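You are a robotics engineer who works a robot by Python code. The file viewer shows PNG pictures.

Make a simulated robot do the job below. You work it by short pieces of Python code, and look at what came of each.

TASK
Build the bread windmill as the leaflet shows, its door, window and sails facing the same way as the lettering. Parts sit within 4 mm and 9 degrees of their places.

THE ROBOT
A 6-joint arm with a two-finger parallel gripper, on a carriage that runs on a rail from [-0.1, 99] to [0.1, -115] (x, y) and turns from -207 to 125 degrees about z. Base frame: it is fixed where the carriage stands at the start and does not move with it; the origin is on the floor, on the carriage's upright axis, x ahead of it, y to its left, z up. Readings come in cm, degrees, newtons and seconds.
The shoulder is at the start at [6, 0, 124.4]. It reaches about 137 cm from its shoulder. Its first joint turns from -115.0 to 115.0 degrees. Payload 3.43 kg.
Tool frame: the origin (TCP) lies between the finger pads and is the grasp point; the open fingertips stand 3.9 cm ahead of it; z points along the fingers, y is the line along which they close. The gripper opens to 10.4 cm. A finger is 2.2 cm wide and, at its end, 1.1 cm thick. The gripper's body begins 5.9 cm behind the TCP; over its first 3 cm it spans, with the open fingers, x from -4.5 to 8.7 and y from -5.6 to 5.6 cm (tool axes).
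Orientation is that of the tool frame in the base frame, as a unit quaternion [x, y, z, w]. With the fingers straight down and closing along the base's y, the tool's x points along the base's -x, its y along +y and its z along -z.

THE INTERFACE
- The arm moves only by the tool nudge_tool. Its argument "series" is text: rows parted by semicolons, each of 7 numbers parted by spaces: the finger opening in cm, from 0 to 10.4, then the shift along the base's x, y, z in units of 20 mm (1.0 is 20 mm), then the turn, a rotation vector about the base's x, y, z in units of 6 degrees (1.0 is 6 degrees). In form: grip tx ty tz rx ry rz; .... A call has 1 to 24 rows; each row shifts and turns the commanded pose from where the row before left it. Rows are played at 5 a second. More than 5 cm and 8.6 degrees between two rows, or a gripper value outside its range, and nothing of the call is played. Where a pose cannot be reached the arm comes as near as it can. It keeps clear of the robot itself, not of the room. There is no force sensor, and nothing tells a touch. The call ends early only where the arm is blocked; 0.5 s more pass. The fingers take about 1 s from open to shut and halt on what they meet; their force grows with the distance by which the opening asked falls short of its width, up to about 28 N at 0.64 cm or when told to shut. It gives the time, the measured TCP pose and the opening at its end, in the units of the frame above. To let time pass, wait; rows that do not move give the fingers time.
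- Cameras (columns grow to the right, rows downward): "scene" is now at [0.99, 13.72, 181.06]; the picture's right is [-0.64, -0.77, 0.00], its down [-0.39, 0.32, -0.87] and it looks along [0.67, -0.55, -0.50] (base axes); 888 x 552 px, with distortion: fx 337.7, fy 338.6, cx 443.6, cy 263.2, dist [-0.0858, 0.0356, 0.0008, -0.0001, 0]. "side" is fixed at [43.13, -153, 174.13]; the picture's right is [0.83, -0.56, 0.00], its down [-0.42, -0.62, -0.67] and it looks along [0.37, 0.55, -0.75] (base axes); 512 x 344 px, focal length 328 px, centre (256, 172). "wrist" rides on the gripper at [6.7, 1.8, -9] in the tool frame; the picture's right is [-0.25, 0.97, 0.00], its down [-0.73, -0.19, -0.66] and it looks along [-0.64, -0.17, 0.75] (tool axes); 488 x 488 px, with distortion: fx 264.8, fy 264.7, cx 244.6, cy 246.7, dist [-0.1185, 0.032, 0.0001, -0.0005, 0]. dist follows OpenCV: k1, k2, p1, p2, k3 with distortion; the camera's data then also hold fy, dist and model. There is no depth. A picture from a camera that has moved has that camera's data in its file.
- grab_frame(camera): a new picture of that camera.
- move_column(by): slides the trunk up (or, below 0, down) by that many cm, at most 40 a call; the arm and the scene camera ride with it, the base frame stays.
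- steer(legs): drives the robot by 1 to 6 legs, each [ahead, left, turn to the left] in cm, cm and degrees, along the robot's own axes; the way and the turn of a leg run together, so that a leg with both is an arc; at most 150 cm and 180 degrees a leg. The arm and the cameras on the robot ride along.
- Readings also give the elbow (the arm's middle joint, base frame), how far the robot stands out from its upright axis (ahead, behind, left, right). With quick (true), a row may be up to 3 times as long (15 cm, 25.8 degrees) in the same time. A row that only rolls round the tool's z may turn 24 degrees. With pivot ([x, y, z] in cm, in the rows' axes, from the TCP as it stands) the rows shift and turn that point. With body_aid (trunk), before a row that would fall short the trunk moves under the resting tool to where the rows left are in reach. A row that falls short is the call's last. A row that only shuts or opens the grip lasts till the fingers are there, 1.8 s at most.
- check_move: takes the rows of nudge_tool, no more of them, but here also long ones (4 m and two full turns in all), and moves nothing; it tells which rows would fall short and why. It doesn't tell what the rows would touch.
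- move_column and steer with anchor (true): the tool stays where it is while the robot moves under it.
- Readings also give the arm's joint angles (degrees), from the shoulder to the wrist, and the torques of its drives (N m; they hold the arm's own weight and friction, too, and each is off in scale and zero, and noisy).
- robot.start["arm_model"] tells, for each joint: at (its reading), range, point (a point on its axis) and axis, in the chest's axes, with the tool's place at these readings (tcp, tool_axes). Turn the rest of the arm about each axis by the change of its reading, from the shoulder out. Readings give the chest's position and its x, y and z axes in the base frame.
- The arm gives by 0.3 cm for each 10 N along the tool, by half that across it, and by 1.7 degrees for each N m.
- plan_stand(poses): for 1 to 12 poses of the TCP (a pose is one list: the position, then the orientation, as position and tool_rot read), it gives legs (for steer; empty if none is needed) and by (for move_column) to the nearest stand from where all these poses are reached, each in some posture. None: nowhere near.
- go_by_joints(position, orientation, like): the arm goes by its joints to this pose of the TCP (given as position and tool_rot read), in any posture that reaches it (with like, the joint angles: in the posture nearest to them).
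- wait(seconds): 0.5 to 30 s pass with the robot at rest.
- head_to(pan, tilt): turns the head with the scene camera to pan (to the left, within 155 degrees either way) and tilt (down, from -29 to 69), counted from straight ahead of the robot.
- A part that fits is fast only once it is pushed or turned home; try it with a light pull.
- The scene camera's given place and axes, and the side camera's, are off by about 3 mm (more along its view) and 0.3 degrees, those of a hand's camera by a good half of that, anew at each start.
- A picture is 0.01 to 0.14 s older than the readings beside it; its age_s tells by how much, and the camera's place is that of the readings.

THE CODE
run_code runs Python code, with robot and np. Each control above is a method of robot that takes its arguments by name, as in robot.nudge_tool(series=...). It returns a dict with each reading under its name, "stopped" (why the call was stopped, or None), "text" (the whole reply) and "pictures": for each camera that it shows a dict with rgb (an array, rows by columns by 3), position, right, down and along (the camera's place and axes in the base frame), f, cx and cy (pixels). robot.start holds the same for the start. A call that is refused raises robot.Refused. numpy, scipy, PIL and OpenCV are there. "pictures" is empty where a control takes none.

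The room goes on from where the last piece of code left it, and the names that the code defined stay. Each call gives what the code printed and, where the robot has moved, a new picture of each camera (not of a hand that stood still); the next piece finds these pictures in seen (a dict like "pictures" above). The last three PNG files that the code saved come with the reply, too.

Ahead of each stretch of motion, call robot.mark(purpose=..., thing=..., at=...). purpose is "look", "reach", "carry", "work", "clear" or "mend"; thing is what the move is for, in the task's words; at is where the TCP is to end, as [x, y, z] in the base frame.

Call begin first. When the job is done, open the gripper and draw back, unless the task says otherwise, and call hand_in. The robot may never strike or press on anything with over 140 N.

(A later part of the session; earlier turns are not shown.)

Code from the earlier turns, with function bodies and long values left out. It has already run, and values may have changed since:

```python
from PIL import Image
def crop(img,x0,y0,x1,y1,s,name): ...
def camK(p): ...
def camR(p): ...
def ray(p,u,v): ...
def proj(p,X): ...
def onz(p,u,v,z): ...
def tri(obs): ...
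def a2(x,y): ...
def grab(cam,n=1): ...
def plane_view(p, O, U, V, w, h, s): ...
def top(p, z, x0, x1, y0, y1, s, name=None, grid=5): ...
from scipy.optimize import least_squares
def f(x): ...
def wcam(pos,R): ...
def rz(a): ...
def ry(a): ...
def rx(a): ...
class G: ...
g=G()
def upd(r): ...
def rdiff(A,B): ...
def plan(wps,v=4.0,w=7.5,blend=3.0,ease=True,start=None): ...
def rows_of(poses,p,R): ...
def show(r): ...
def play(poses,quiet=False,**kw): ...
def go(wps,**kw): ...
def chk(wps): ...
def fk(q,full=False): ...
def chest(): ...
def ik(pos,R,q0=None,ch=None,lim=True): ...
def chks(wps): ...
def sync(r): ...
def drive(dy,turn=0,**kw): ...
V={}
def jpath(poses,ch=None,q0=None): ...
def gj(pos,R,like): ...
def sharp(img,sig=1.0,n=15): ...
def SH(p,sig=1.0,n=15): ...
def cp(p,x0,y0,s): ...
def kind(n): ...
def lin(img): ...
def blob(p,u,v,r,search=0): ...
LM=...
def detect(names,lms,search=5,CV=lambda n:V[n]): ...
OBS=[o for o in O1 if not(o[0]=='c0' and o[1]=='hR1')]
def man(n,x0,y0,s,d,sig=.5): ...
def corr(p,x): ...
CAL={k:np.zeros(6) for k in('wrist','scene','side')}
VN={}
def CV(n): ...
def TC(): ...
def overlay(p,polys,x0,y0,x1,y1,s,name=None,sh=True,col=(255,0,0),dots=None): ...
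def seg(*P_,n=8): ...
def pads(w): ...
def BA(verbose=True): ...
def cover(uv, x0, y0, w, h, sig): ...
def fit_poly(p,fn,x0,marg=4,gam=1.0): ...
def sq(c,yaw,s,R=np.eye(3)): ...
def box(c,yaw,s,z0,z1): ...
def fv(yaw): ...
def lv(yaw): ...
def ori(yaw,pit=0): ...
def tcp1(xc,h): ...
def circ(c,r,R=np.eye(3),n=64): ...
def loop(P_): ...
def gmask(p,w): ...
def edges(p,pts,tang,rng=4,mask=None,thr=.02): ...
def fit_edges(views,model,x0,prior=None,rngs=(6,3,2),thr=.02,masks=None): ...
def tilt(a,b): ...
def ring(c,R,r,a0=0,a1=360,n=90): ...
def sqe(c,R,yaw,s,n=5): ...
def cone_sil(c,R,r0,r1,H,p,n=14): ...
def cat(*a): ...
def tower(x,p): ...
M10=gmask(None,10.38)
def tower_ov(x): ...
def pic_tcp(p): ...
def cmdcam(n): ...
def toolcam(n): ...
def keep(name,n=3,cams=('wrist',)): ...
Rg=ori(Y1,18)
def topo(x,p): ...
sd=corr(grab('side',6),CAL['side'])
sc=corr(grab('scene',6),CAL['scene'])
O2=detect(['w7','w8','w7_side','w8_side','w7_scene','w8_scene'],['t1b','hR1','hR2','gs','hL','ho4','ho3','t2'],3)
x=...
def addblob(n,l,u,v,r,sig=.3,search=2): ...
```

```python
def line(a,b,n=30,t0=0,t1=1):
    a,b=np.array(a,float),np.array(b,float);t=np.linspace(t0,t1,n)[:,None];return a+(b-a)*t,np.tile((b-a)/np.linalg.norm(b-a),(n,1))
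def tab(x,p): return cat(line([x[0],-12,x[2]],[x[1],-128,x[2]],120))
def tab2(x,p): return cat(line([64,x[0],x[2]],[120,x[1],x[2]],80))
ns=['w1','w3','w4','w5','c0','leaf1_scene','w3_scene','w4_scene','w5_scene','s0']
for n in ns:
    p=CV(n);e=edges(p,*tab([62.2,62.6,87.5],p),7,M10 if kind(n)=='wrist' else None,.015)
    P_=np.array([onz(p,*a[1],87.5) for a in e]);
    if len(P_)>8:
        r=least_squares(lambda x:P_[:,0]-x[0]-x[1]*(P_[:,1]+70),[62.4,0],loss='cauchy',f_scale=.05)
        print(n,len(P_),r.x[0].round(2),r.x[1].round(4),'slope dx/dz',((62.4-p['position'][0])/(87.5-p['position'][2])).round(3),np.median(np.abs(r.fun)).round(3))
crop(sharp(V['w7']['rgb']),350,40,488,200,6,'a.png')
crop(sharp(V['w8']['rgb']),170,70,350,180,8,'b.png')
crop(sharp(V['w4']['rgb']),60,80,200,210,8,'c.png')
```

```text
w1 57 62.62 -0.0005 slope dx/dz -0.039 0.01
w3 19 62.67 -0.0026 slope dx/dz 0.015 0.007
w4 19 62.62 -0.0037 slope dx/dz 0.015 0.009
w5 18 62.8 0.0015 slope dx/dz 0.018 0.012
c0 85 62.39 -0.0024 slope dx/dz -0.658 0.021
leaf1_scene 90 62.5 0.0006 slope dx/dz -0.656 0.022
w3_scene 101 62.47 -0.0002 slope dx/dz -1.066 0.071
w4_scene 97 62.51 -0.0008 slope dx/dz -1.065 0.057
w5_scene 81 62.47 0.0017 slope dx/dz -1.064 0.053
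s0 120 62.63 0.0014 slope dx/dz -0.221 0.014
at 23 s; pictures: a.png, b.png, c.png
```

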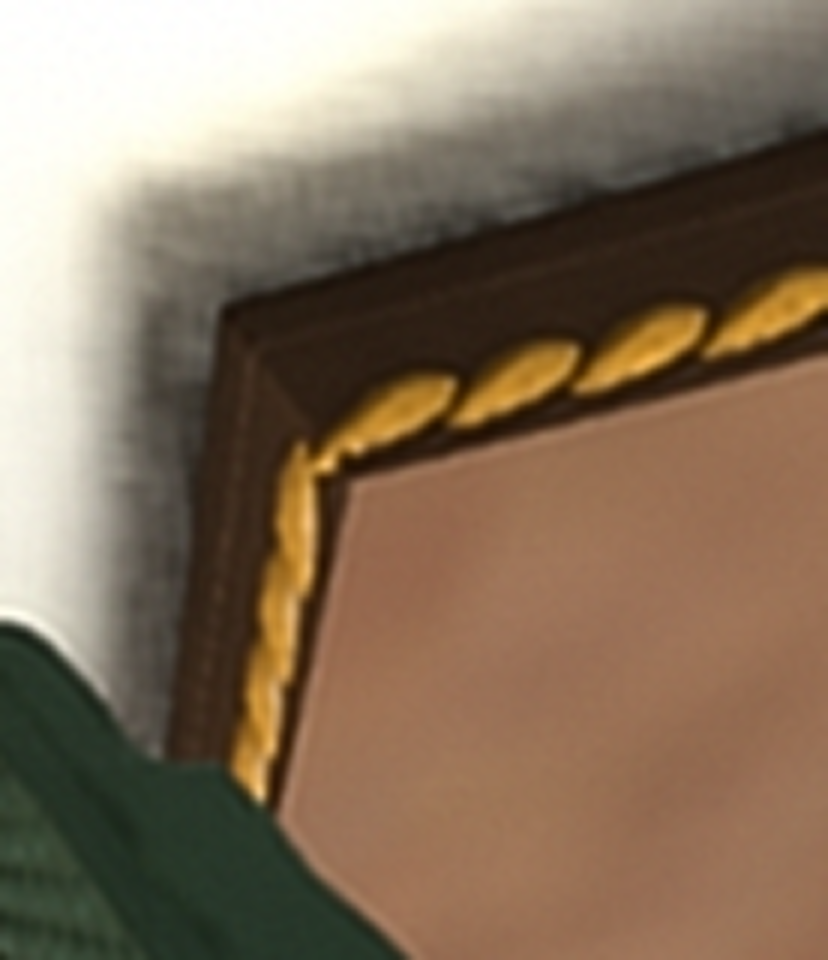

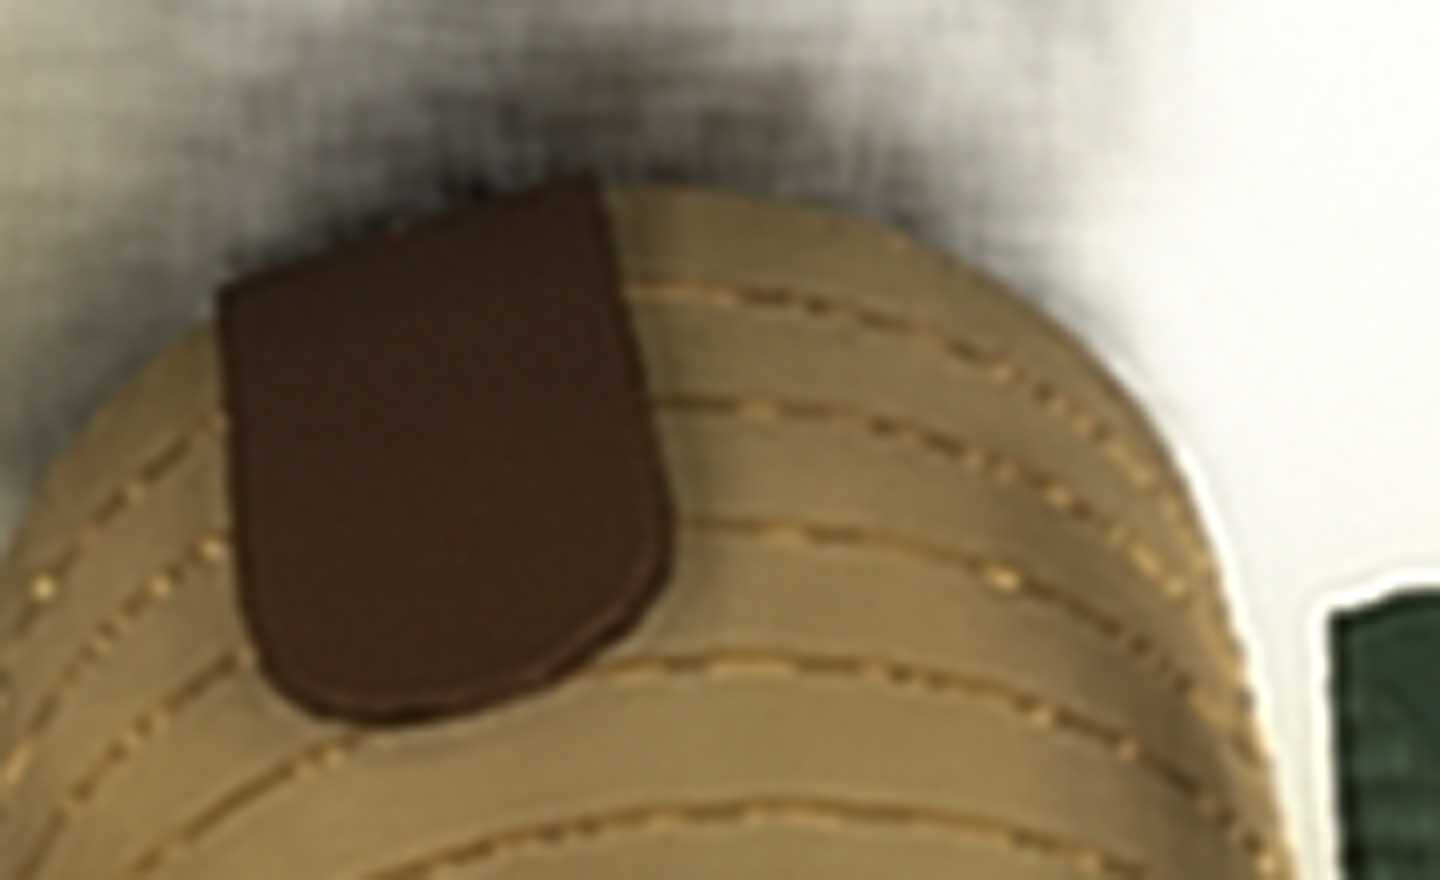

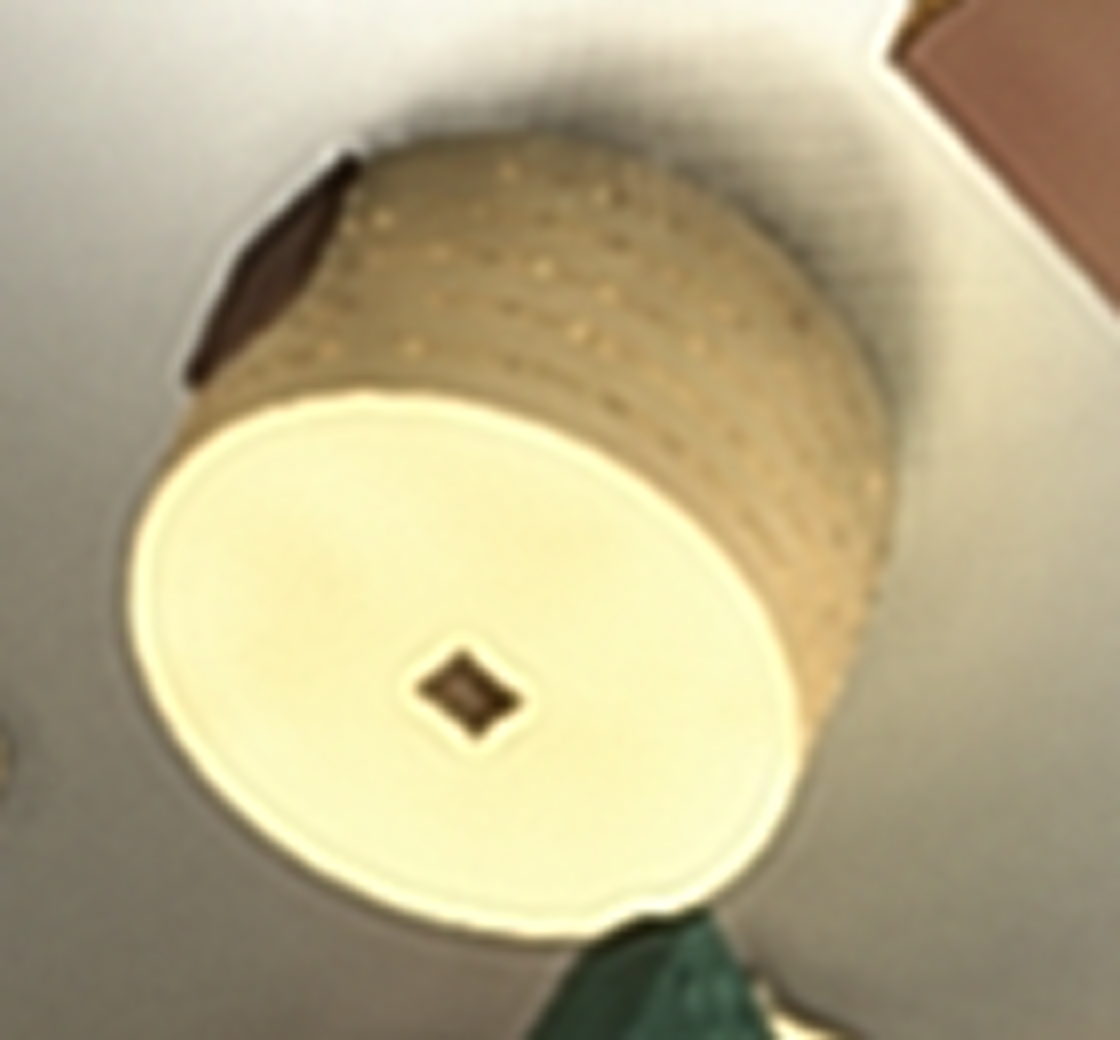

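```python
def ob(n,l): 
    o=[o for o in OBS if o[0]==n and o[1]==l][0];return (corr(V[n],CAL[kind(n)]),o[2],o[3])
print(tri([ob('w5_scene','t1'),ob('s0','t1')]),tri([ob('w7_scene','t1b'),ob('s0','t1b')]))
print(tri([ob('w5_scene','hR2'),ob('s0','hR2')]),tri([ob('w7_scene','hR2'),ob('s0','hR2')]))
for n in('w5_scene','w7_scene'): print(V[n]['position'],V[n]['along'],V[n]['right'])
for ns,x in((('w5_scene','s0'),[75.13,-94.44,95.2]),(('w8_scene','w8_side'),[75.82,-97.06,94.9])):
    print(fit_edges([CV(n) for n in ns],tower,[*x,0,0,3,5.25,6,7.5],[1,1,1,2,2,5,.1,.1,.5],rngs=(2,2)))
a=[overlay(CV(n),tower_ov([*x,0,0,y,5.25,6,7.5]),292,272,362,340,10,sh=False) for n,x,y in(('w5_scene',LM['t1'][0],7),('w7_scene',LM['t1b'][0],0))]
b=[overlay(CV(n),tower_ov([*x,0,0,y,5.25,6,7.5]),205,162,275,222,10,sh=False) for n,x,y in(('s0',LM['t1'][0],7),('w7_side',LM['t1b'][0],0))]
Image.fromarray(np.vstack([np.hstack(a),np.hstack(b)])).save('a.png')
```

```text
(array([ 75.08, -94.45,  95.31]), [0.01, 0.01]) (array([ 75.81, -97.1 ,  94.92]), [0.0, 0.0])
(array([ 83.23, -78.37,  91.78]), [0.0, 0.0]) (array([ 83.24, -78.36,  91.79]), [0.01, 0.01])
[  1.28 -73.14 145.2 ] [ 0.66 -0.56 -0.5 ] [-0.64 -0.77  0.  ]
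[  1.28 -73.2  145.2 ] [ 0.66 -0.56 -0.5 ] [-0.64 -0.77  0.  ]
(array([ 75.12, -94.45,  95.22,  -0.11,   0.26,   5.49,   5.31,   5.95,   7.65]), array([0.02, 0.01, 0.02, 0.15, 0.19, 4.97, 0.01, 0.02, 0.05]), 325, 0.10551799066005847)
(array([ 75.83, -97.09,  94.87,  -1.58,   2.15,   3.33,   5.35,   5.91,   7.36]), array([0.03, 0.01, 0.03, 0.21, 0.3 , 4.1 , 0.02, 0.02, 0.05]), 258, 0.21054326001116488)
at 23 s; pictures: a.png
```

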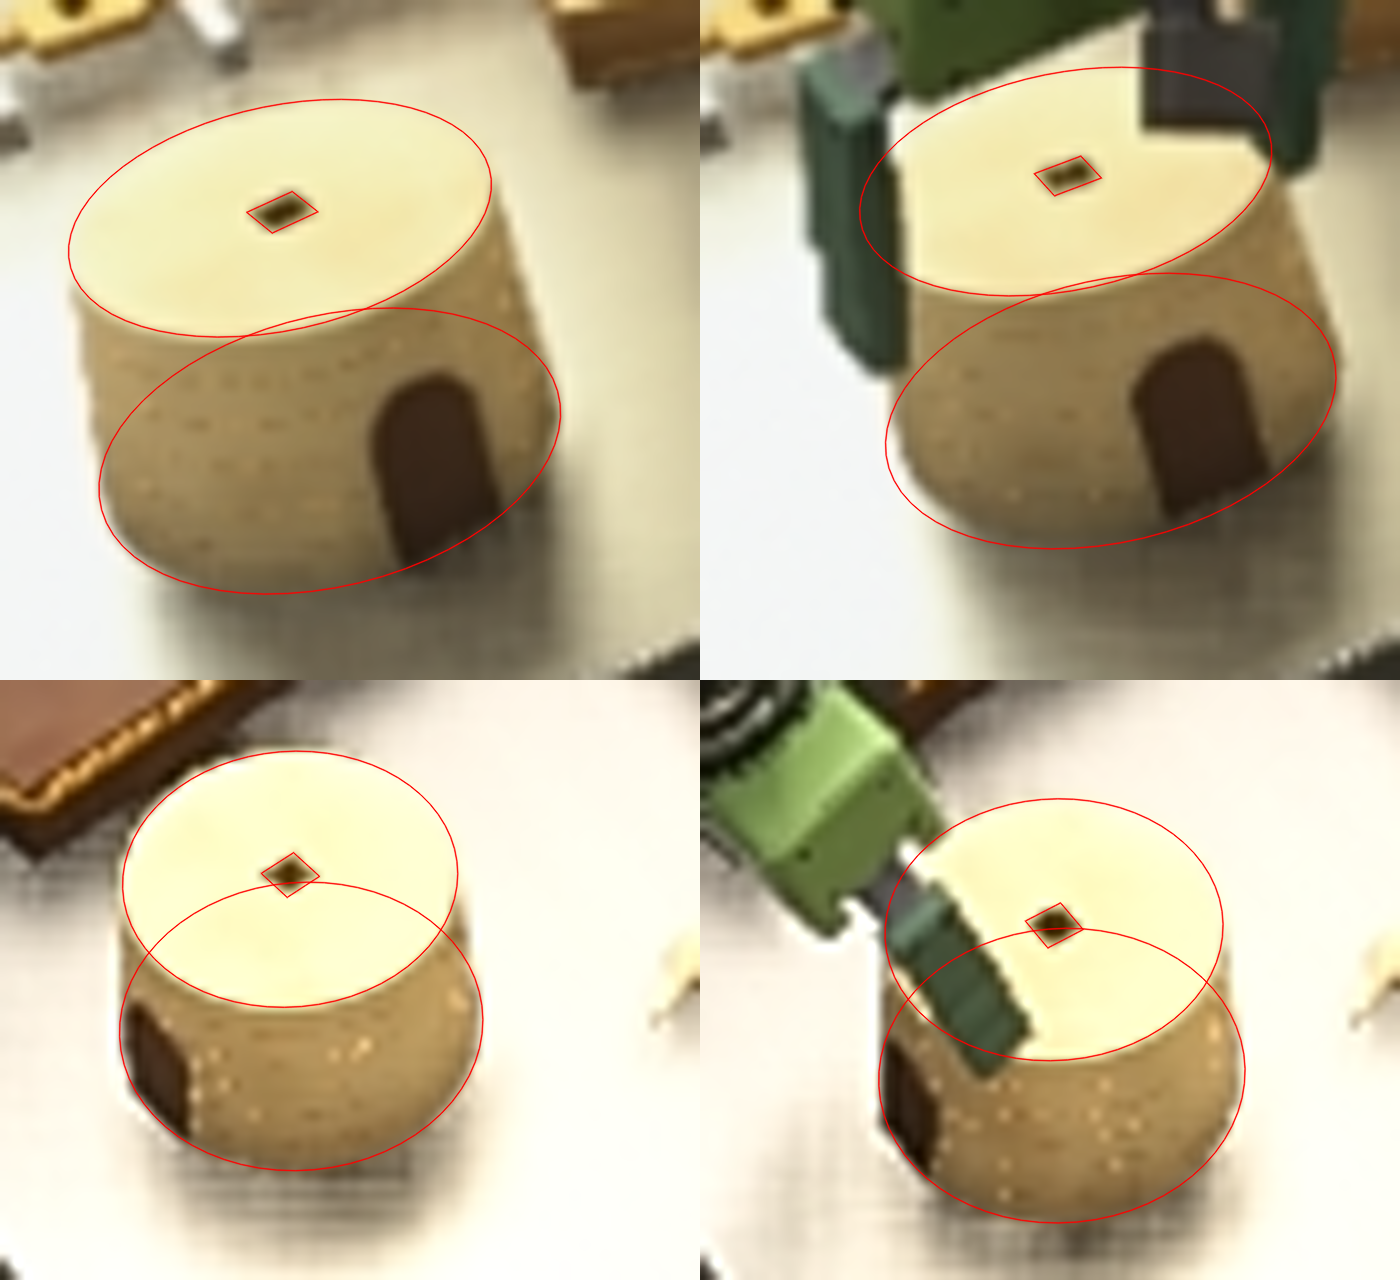

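```python
T1=np.array([75.9,-96.94,94.87])
robot.mark(purpose='reach',thing='lower tower',at=tcp1(1.6,1.6).tolist())
go([(tcp1(1.6,1.6),Rg,None,.4)])
def grip(w,n=1):
    return play([(g.pos.copy(),g.R.copy(),w)]*n)
grip(8.8,2)
keep('w9',4)
x9=fit_edges([cmdcam('w9')],topo,[*T1,0,0,0,5.22],[1,1,1,3,3,8,.002],masks=[M10]);print(x9,g.last['joint torques'])
overlay(cmdcam('w9'),tower_ov([*x9[0],6,7.5]),120,40,400,330,4,'a.png');
```

```text
t 23.6 pos [71.84, -96.84, 96.58] err [-0.21  0.1  -0.06] rot err [-0.21 -0.06 -0.15] grip 10.38 J [8.8, 20.8, 0.0, 122.8, 8.5, 18.7, -17.0] stopped None
t 24.4 pos [71.83, -96.84, 96.57] err [-0.22  0.1  -0.07] rot err [ 0.26  0.05 -0.19] grip 9.53 J [9.0, 20.8, 0.0, 122.8, 9.6, 18.8, -18.0] stopped None
w9 pic-cmd [-0.23 -0.01  0.14] [ 0.32 -0.05 -0.02]
(array([ 76.92, -97.06,  94.27,  -0.81,  -2.31,   0.8 ,   5.22]), array([0.01, 0.  , 0.01, 0.08, 0.08, 3.04, 0.  ]), 109, 0.13018278500397748) [0.3, -42.74, -0.56, -9.15, -0.36, -0.68, 0.04]
at 24 s; pictures: scene, wrist, side, a.png
```

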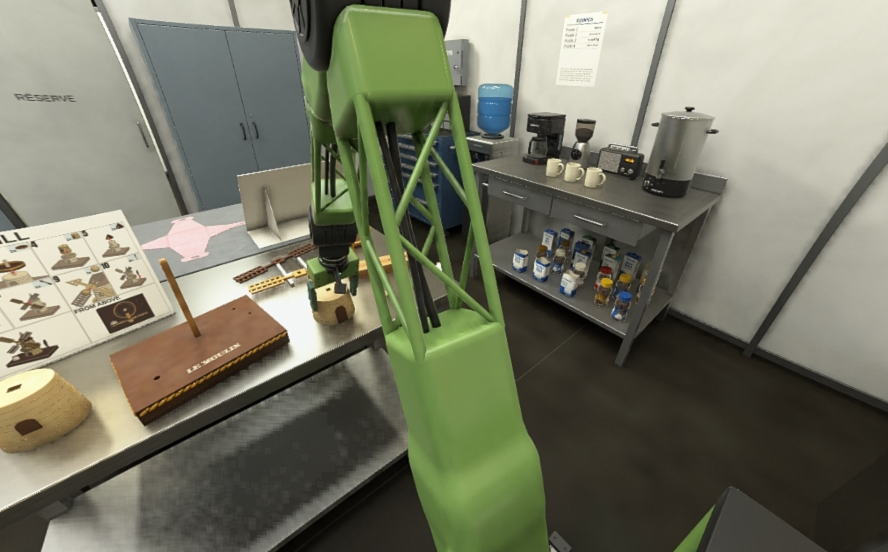

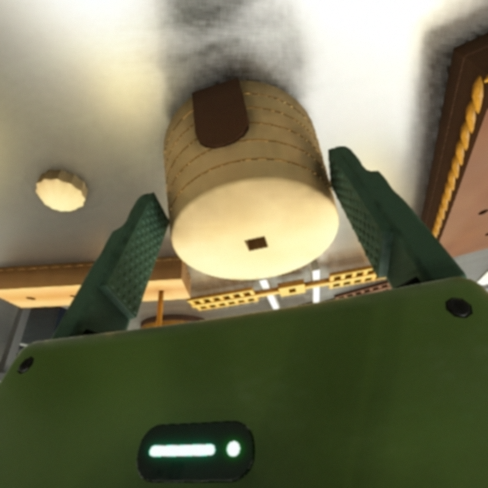

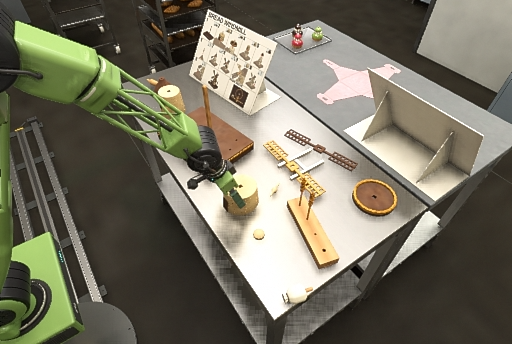

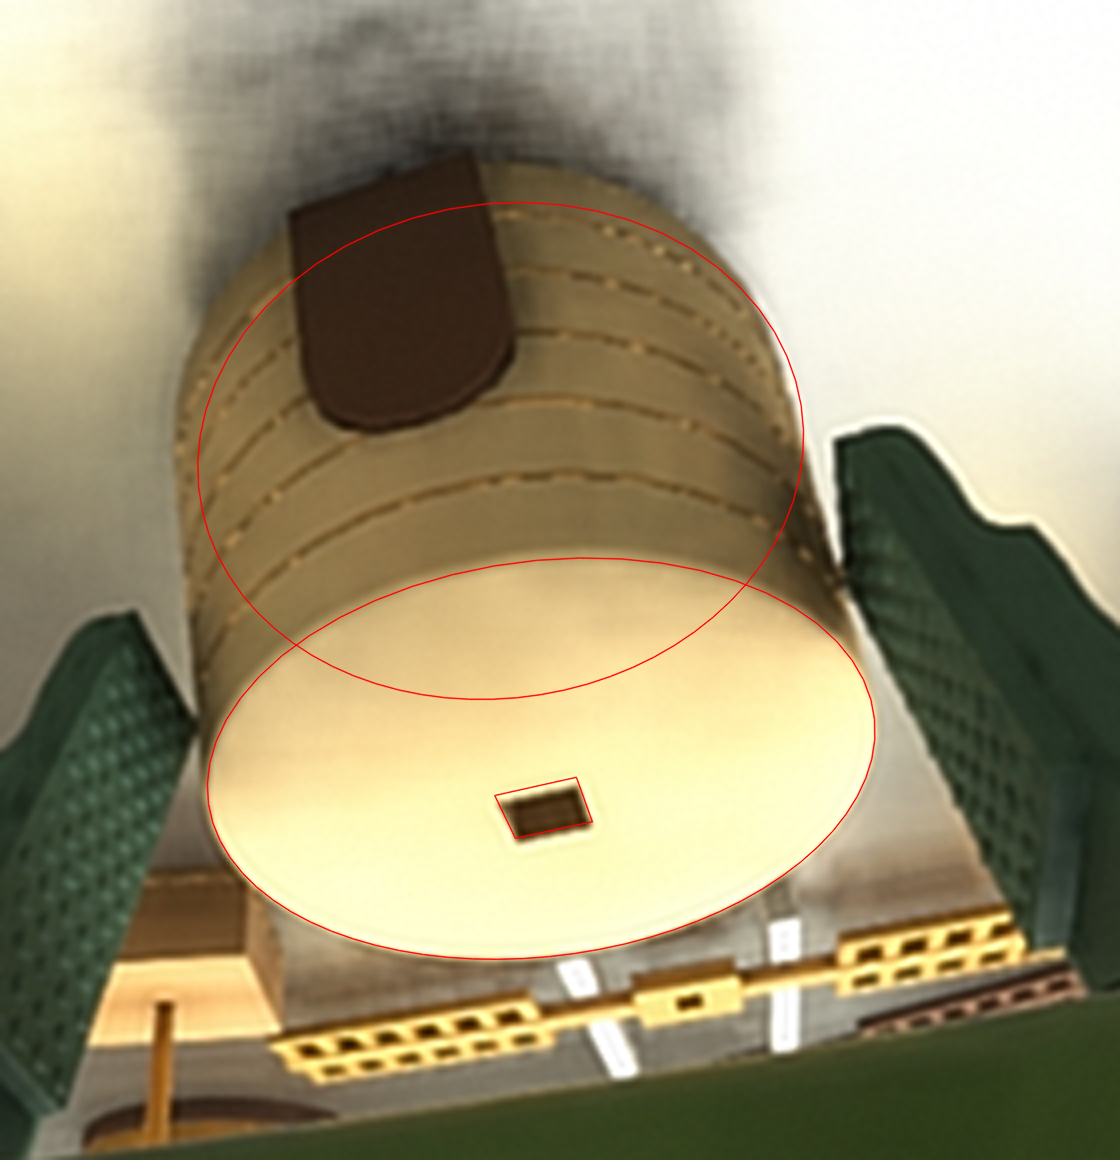

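```python
keep('w9',4,('side','scene'))
M=gmask(None,9.5)
best=None
for ty in(-2,0,2,4):
    x=fit_edges([CV('w9')],tower,[76.6,-97.06,94.5,0,ty,0,5.22,6,7.5],[1,1,1,5,5,8,.002,.002,.1],rngs=(10,6,4,3,2),masks=[M]);print(x)
    if best is None or x[3]<best[3]: best=x
print(fit_edges([CV('w9_scene'),CV('w9_side')],tower,[*best[0][:6],5.31,5.95,7.5],[1,1,1,5,5,5,.01,.01,.3],rngs=(2,2)))
overlay(CV('w9'),tower_ov(best[0]),120,40,400,330,4,'a.png')
Image.fromarray(np.hstack([overlay(CV('w9_side'),tower_ov(best[0]),210,165,270,225,12,sh=False),overlay(CV('w9_scene'),tower_ov(best[0]),304,275,364,335,12,sh=False)])).save('b.png')
```

```text
(array([ 76.7 , -97.06,  94.41,  -0.53,  -2.44,   0.82,   5.22,   6.  ,   8.01]), array([0.01, 0.01, 0.01, 0.07, 0.09, 2.67, 0.  , 0.  , 0.08]), 128, 0.14869943202220817)
(array([ 76.71, -97.07,  94.4 ,  -0.59,  -2.51,   0.79,   5.22,   6.  ,   8.77]), array([0.01, 0.01, 0.01, 0.07, 0.08, 2.59, 0.  , 0.  , 0.05]), 128, 0.17408402211078117)
(array([ 76.7 , -97.06,  94.4 ,  -0.59,  -2.46,   0.79,   5.22,   6.  ,   8.86]), array([0.01, 0.01, 0.01, 0.07, 0.07, 2.72, 0.  , 0.  , 0.05]), 128, 0.16211351349455752)
(array([ 76.33, -97.02,  94.75,  -2.29,  -0.81,  -0.72,   5.22,   6.  ,   8.74]), array([0.02, 0.01, 0.01, 0.1 , 0.09, 2.33, 0.  , 0.  , 0.05]), 108, 0.37816443012832657)
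(array([ 76.27, -97.1 ,  94.65,  -2.33,  -3.15,   1.3 ,   4.77,   5.95,   7.41]), array([0.04, 0.02, 0.03, 0.31, 0.6 , 4.4 , 0.02, 0.01, 0.07]), 210, 0.3502370299784394)
at 24 s; pictures: a.png, b.png
```

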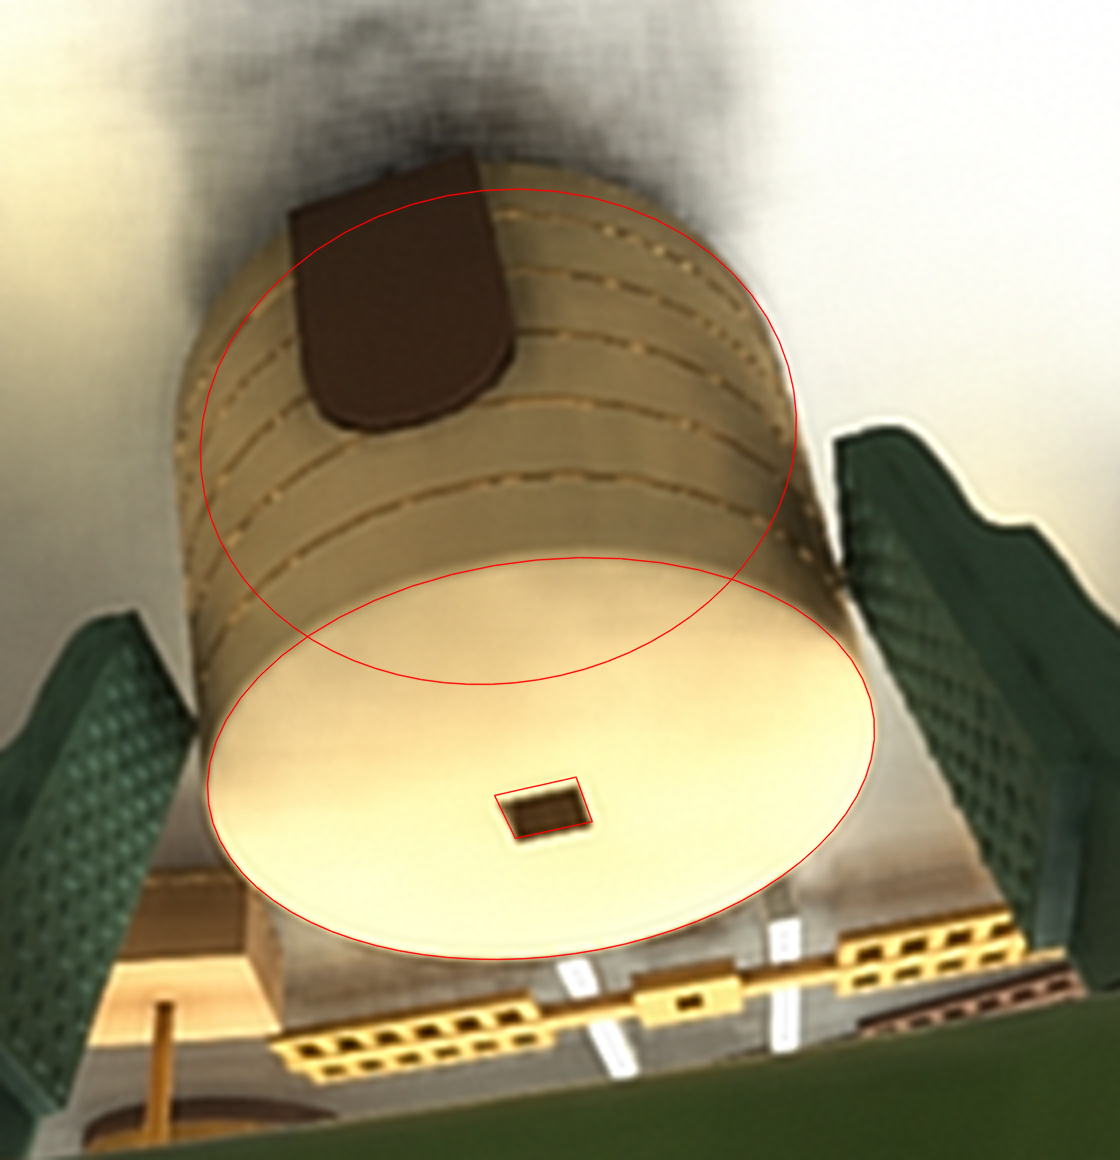

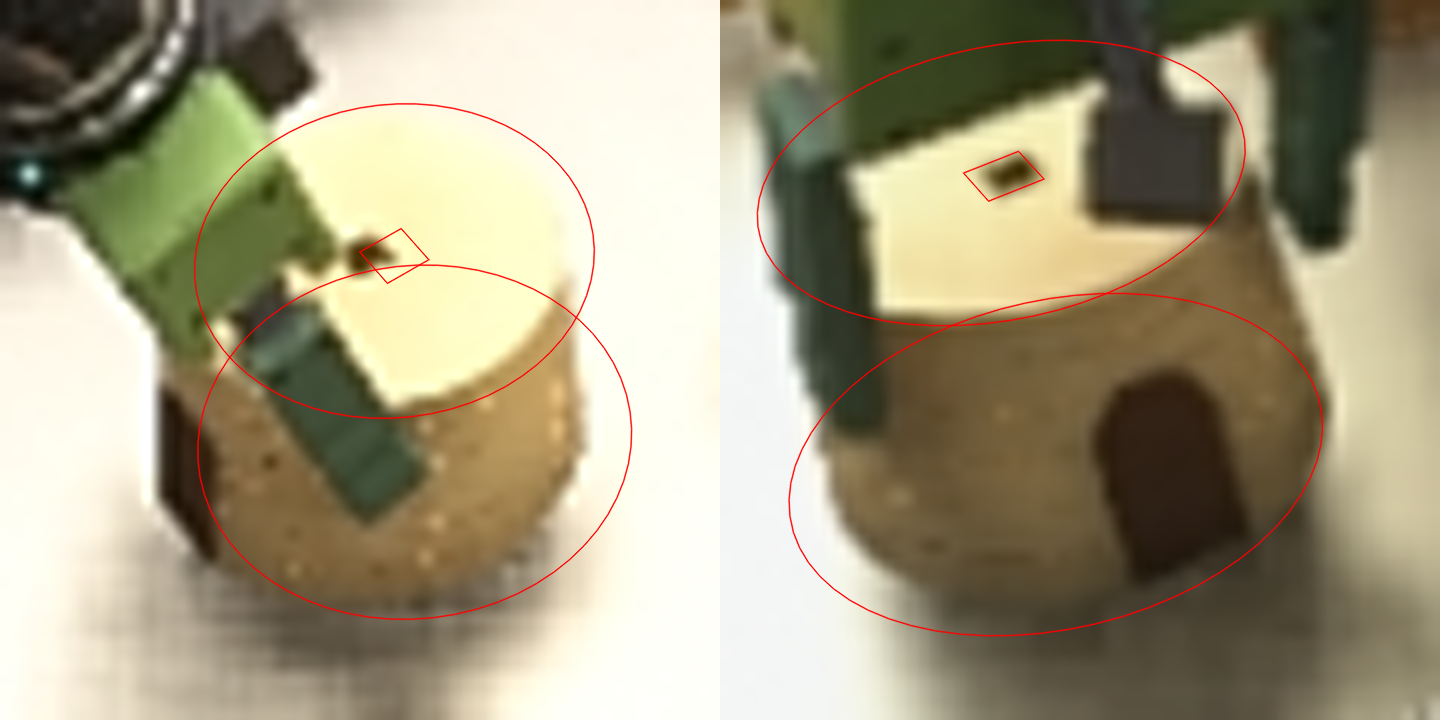

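```python
def tower_s(x,p):
    # x: top centre(3), tilt(2), yaw, r0, r1, H, sx, sy
    c=x[:3];R=tilt(x[3],x[4])@rz(x[5]);A=R@np.diag([x[9],x[10],1])
    q={'position':np.linalg.solve(A,p['position']-c)}
    P_,T_=cat(ring(np.zeros(3),np.eye(3),x[6]),sqe(np.zeros(3),np.eye(3),0,1.3),cone_sil(np.zeros(3),np.eye(3),x[6],x[7],x[8],q))
    return c+P_@A.T,T_@A.T
def tower_sov(x):
    c=x[:3];A=tilt(x[3],x[4])@rz(x[5])@np.diag([x[9],x[10],1])
    return [c+a@A.T for a in(circ([0,0,0],x[6]),circ([0,0,-x[8]],x[7]),loop(sq([0,0,0],0,1.3)))]
PS=[1,1,1,1,1,8,.001,.001,.5,.1,.1]
print('w8',fit_edges([CV('w8'),CV('w7')],tower_s,[75.82,-97.06,94.9,0,0,0,5.22,6,7.2,1,1],[.05,.05,.05,1,1,8,.001,.001,.5,.1,.1],masks=[M10]*2))
xs=fit_edges([CV('w9')],tower_s,[75.82,-97.06,95.0,0,0,0,5.22,6,7.4,1,.94],[.1,.1,.1,1,1,8,.001,.001,.5,.1,.1],masks=[M]);print(xs)
overlay(CV('w9'),tower_sov(xs[0]),120,40,400,330,4,'a.png')
Image.fromarray(np.hstack([overlay(CV('w9_side'),tower_sov(xs[0]),210,165,270,225,12,sh=False),overlay(CV('w9_scene'),tower_sov(xs[0]),304,275,364,335,12,sh=False)])).save('b.png')
```

```text
w8 (array([ 75.88, -96.99,  94.88,  -1.38,   1.33,   9.75,   5.22,   6.  ,   7.11,   1.03,   0.99]), array([0.04, 0.01, 0.03, 0.06, 0.17, 1.85, 0.  , 0.  , 0.06, 0.  , 0.  ]), 299, 0.2720552962838725)
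(array([ 75.86, -96.84,  95.06,  -2.12,   1.24,   7.56,   5.22,   6.  ,   7.05,   1.03,   0.92]), array([0.11, 0.02, 0.07, 0.06, 0.12, 0.75, 0.  , 0.  , 0.08, 0.01, 0.01]), 140, 0.13738810108880653)
at 24 s; pictures: a.png, b.png
```

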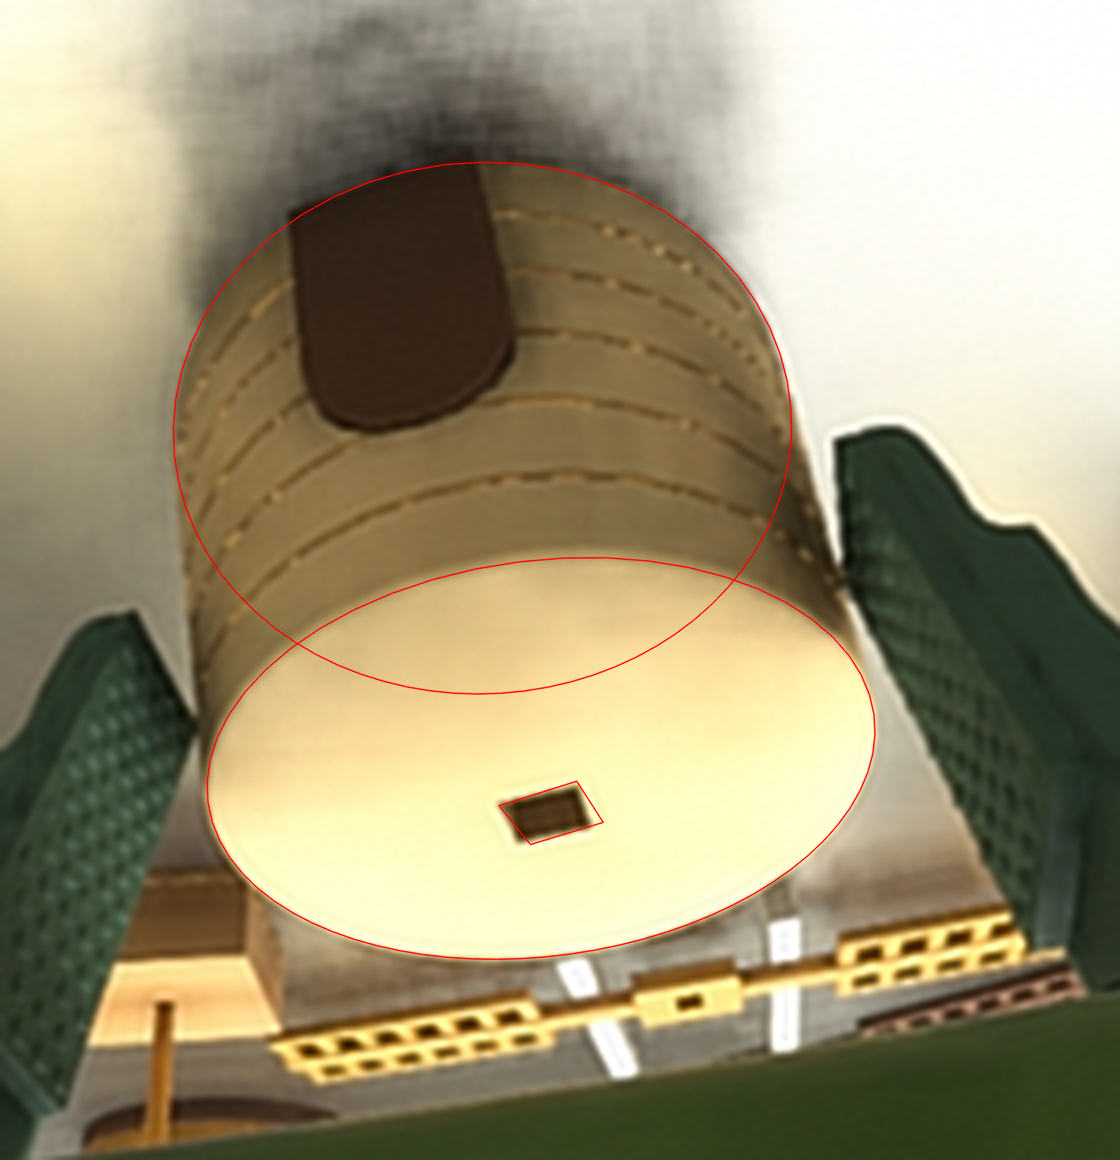

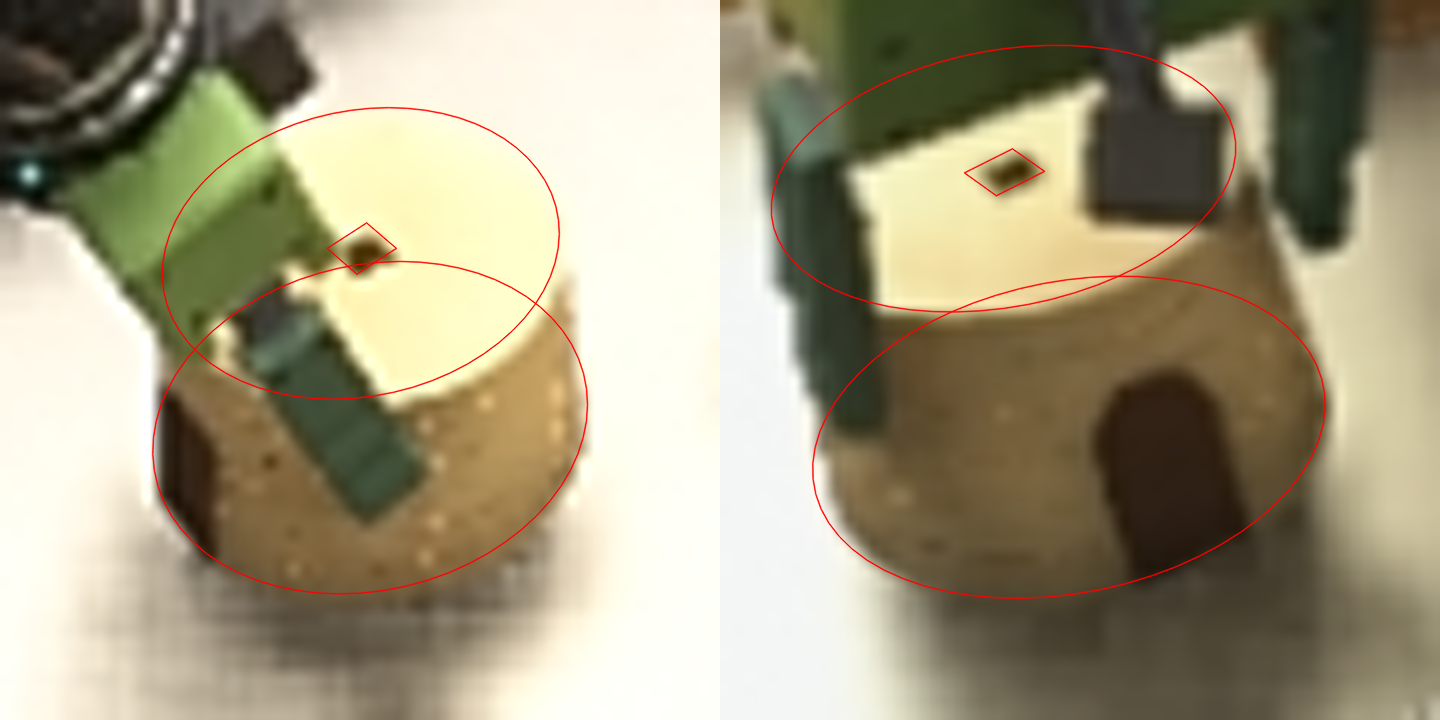

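```python
robot.mark(purpose='reach',thing='lower tower',at=g.pos.tolist())
grip(9.7,3)
keep('w10',4,('wrist','side','scene'))
M=gmask(None,9.9)
xs=fit_edges([CV('w10')],tower_s,[75.82,-97.06,95.0,0,0,0,5.22,6,7.2,1,.96],[.1,.1,.1,1,1,1,.001,.001,.5,.1,.1],masks=[M]);print(xs)
Image.fromarray(np.hstack([overlay(CV(n),[],150,65,360,295,3.5) for n in('w9','w10')])).save('a.png')
```

```text
t 25.4 pos [71.84, -96.81, 96.59] err [-0.21  0.13 -0.05] rot err [-0.1  -0.06 -0.13] grip 9.91 J [8.9, 20.8, 0.0, 122.8, 9.1, 18.8, -17.6] stopped None
w10 pic-cmd [-0.23  0.01  0.16] [ 0.1  -0.06  0.11]
(array([ 75.84, -96.84,  95.03,  -1.47,   1.23,   9.71,   5.22,   6.  ,   7.08,   1.03,   0.95]), array([0.09, 0.01, 0.06, 0.07, 0.13, 1.1 , 0.  , 0.  , 0.08, 0.01, 0.01]), 141, 0.16211855261031954)
at 25 s; pictures: scene, wrist, side, a.png
```

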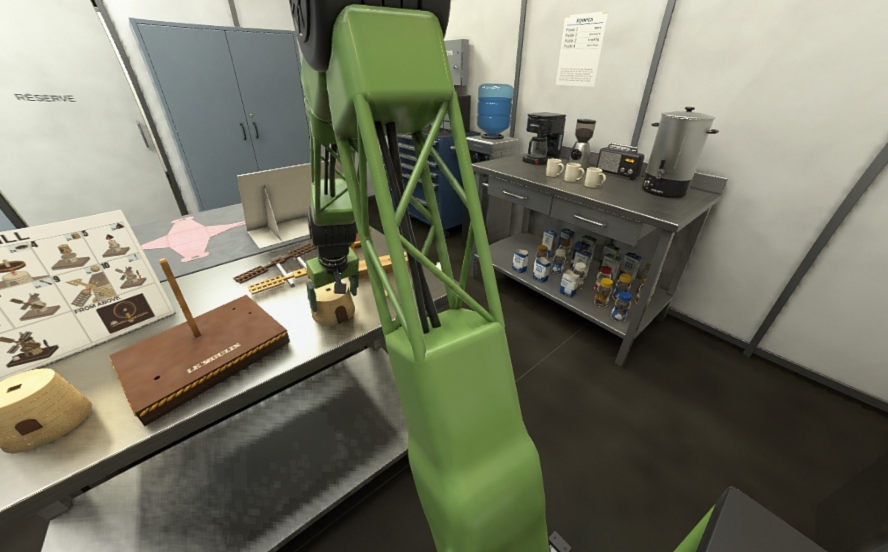

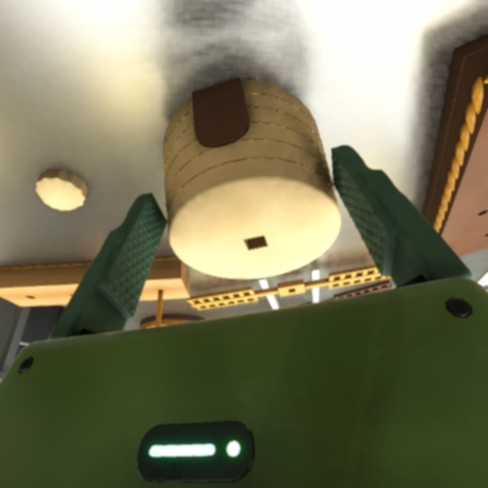

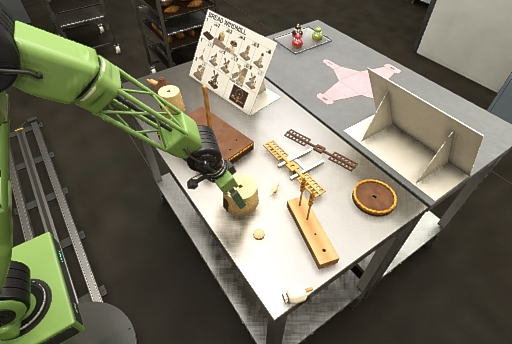

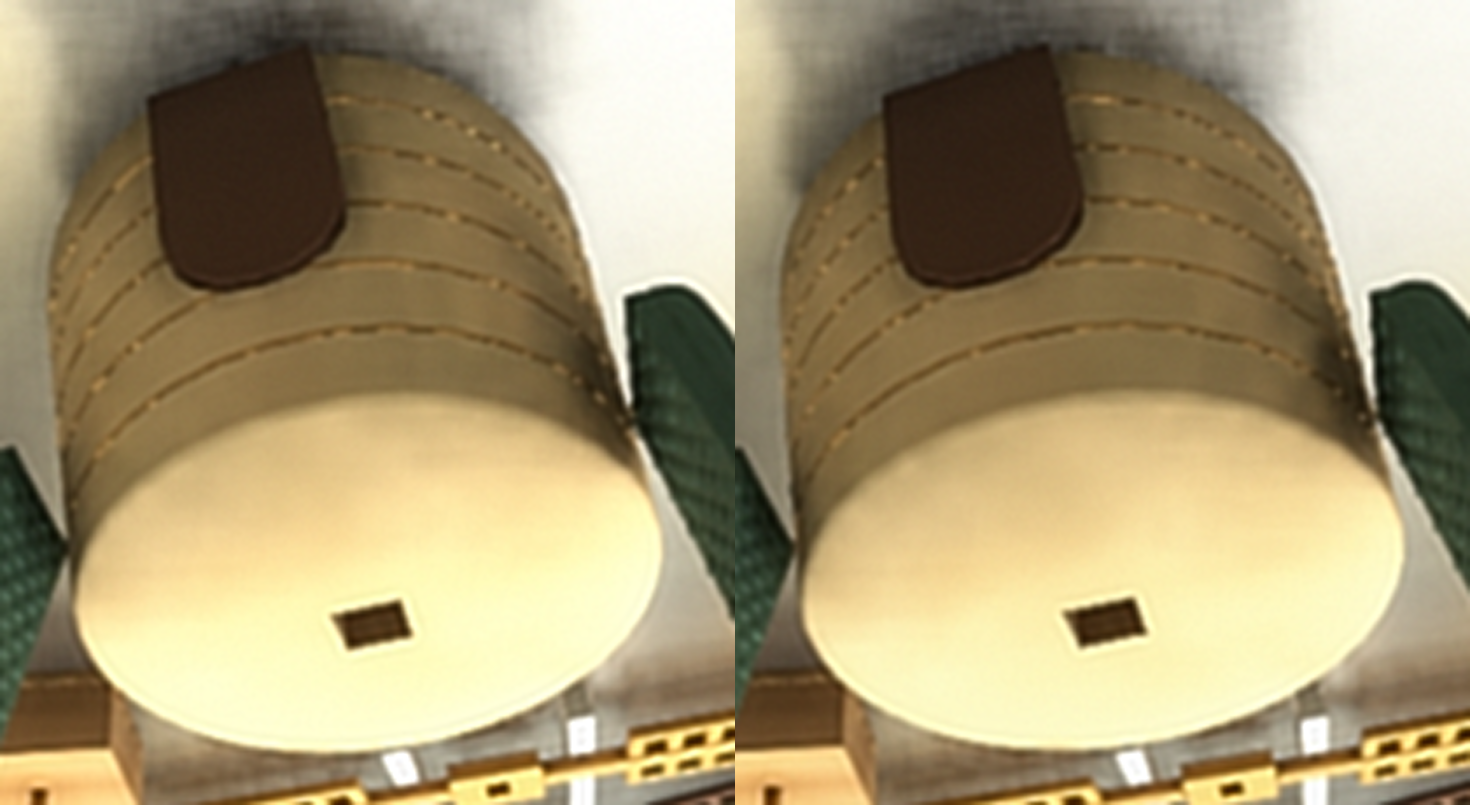

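```python
robot.mark(purpose='carry',thing='lower tower',at=[78,-67,102])
GP1=(g.pos.copy(),g.R.copy());tq0=np.array(g.last['joint torques'])
go([(g.pos+[0,0,2.0],None,None,.6)])
print(tq0,g.last['joint torques'])
keep('w11',4,('wrist','side','scene'))
Image.fromarray(np.hstack([overlay(CV(n),[],150,55,360,295,3.5) for n in('w10','w11')])).save('a.png')
xs=fit_edges([cmdcam('w11')],tower_s,[76.05,-96.9,96.9,0,0,0,5.22,6,7.2,1.03,.95],[.3,.3,.3,3,3,1,.001,.001,.5,.001,.001],masks=[M]);print(xs)
```

```text
t 26.8 pos [71.83, -96.72, 98.7] err [-0.22  0.22  0.06] rot err [ 0.02  0.39 -0.11] grip 9.69 J [8.8, 19.6, 0.0, 121.5, 7.6, 21.5, -15.9] stopped None
[  3.29 -43.07   0.07  -8.77  -0.38  -0.72   0.39] [1.82, -42.31, -0.12, -8.97, -0.25, -0.49, 0.09]
w11 pic-cmd [-0.1   0.01 -0.01] [ 0.05  0.26 -0.03]
(array([ 76.04, -96.89,  96.99,  -1.46,  -1.25,   0.34,   5.22,   6.  ,   7.44,   1.03,   0.95]), array([0.02, 0.02, 0.02, 0.16, 0.12, 1.15, 0.  , 0.  , 0.04, 0.  , 0.  ]), 58, 0.3794523062243966)
at 27 s; pictures: scene, wrist, side, a.png
```

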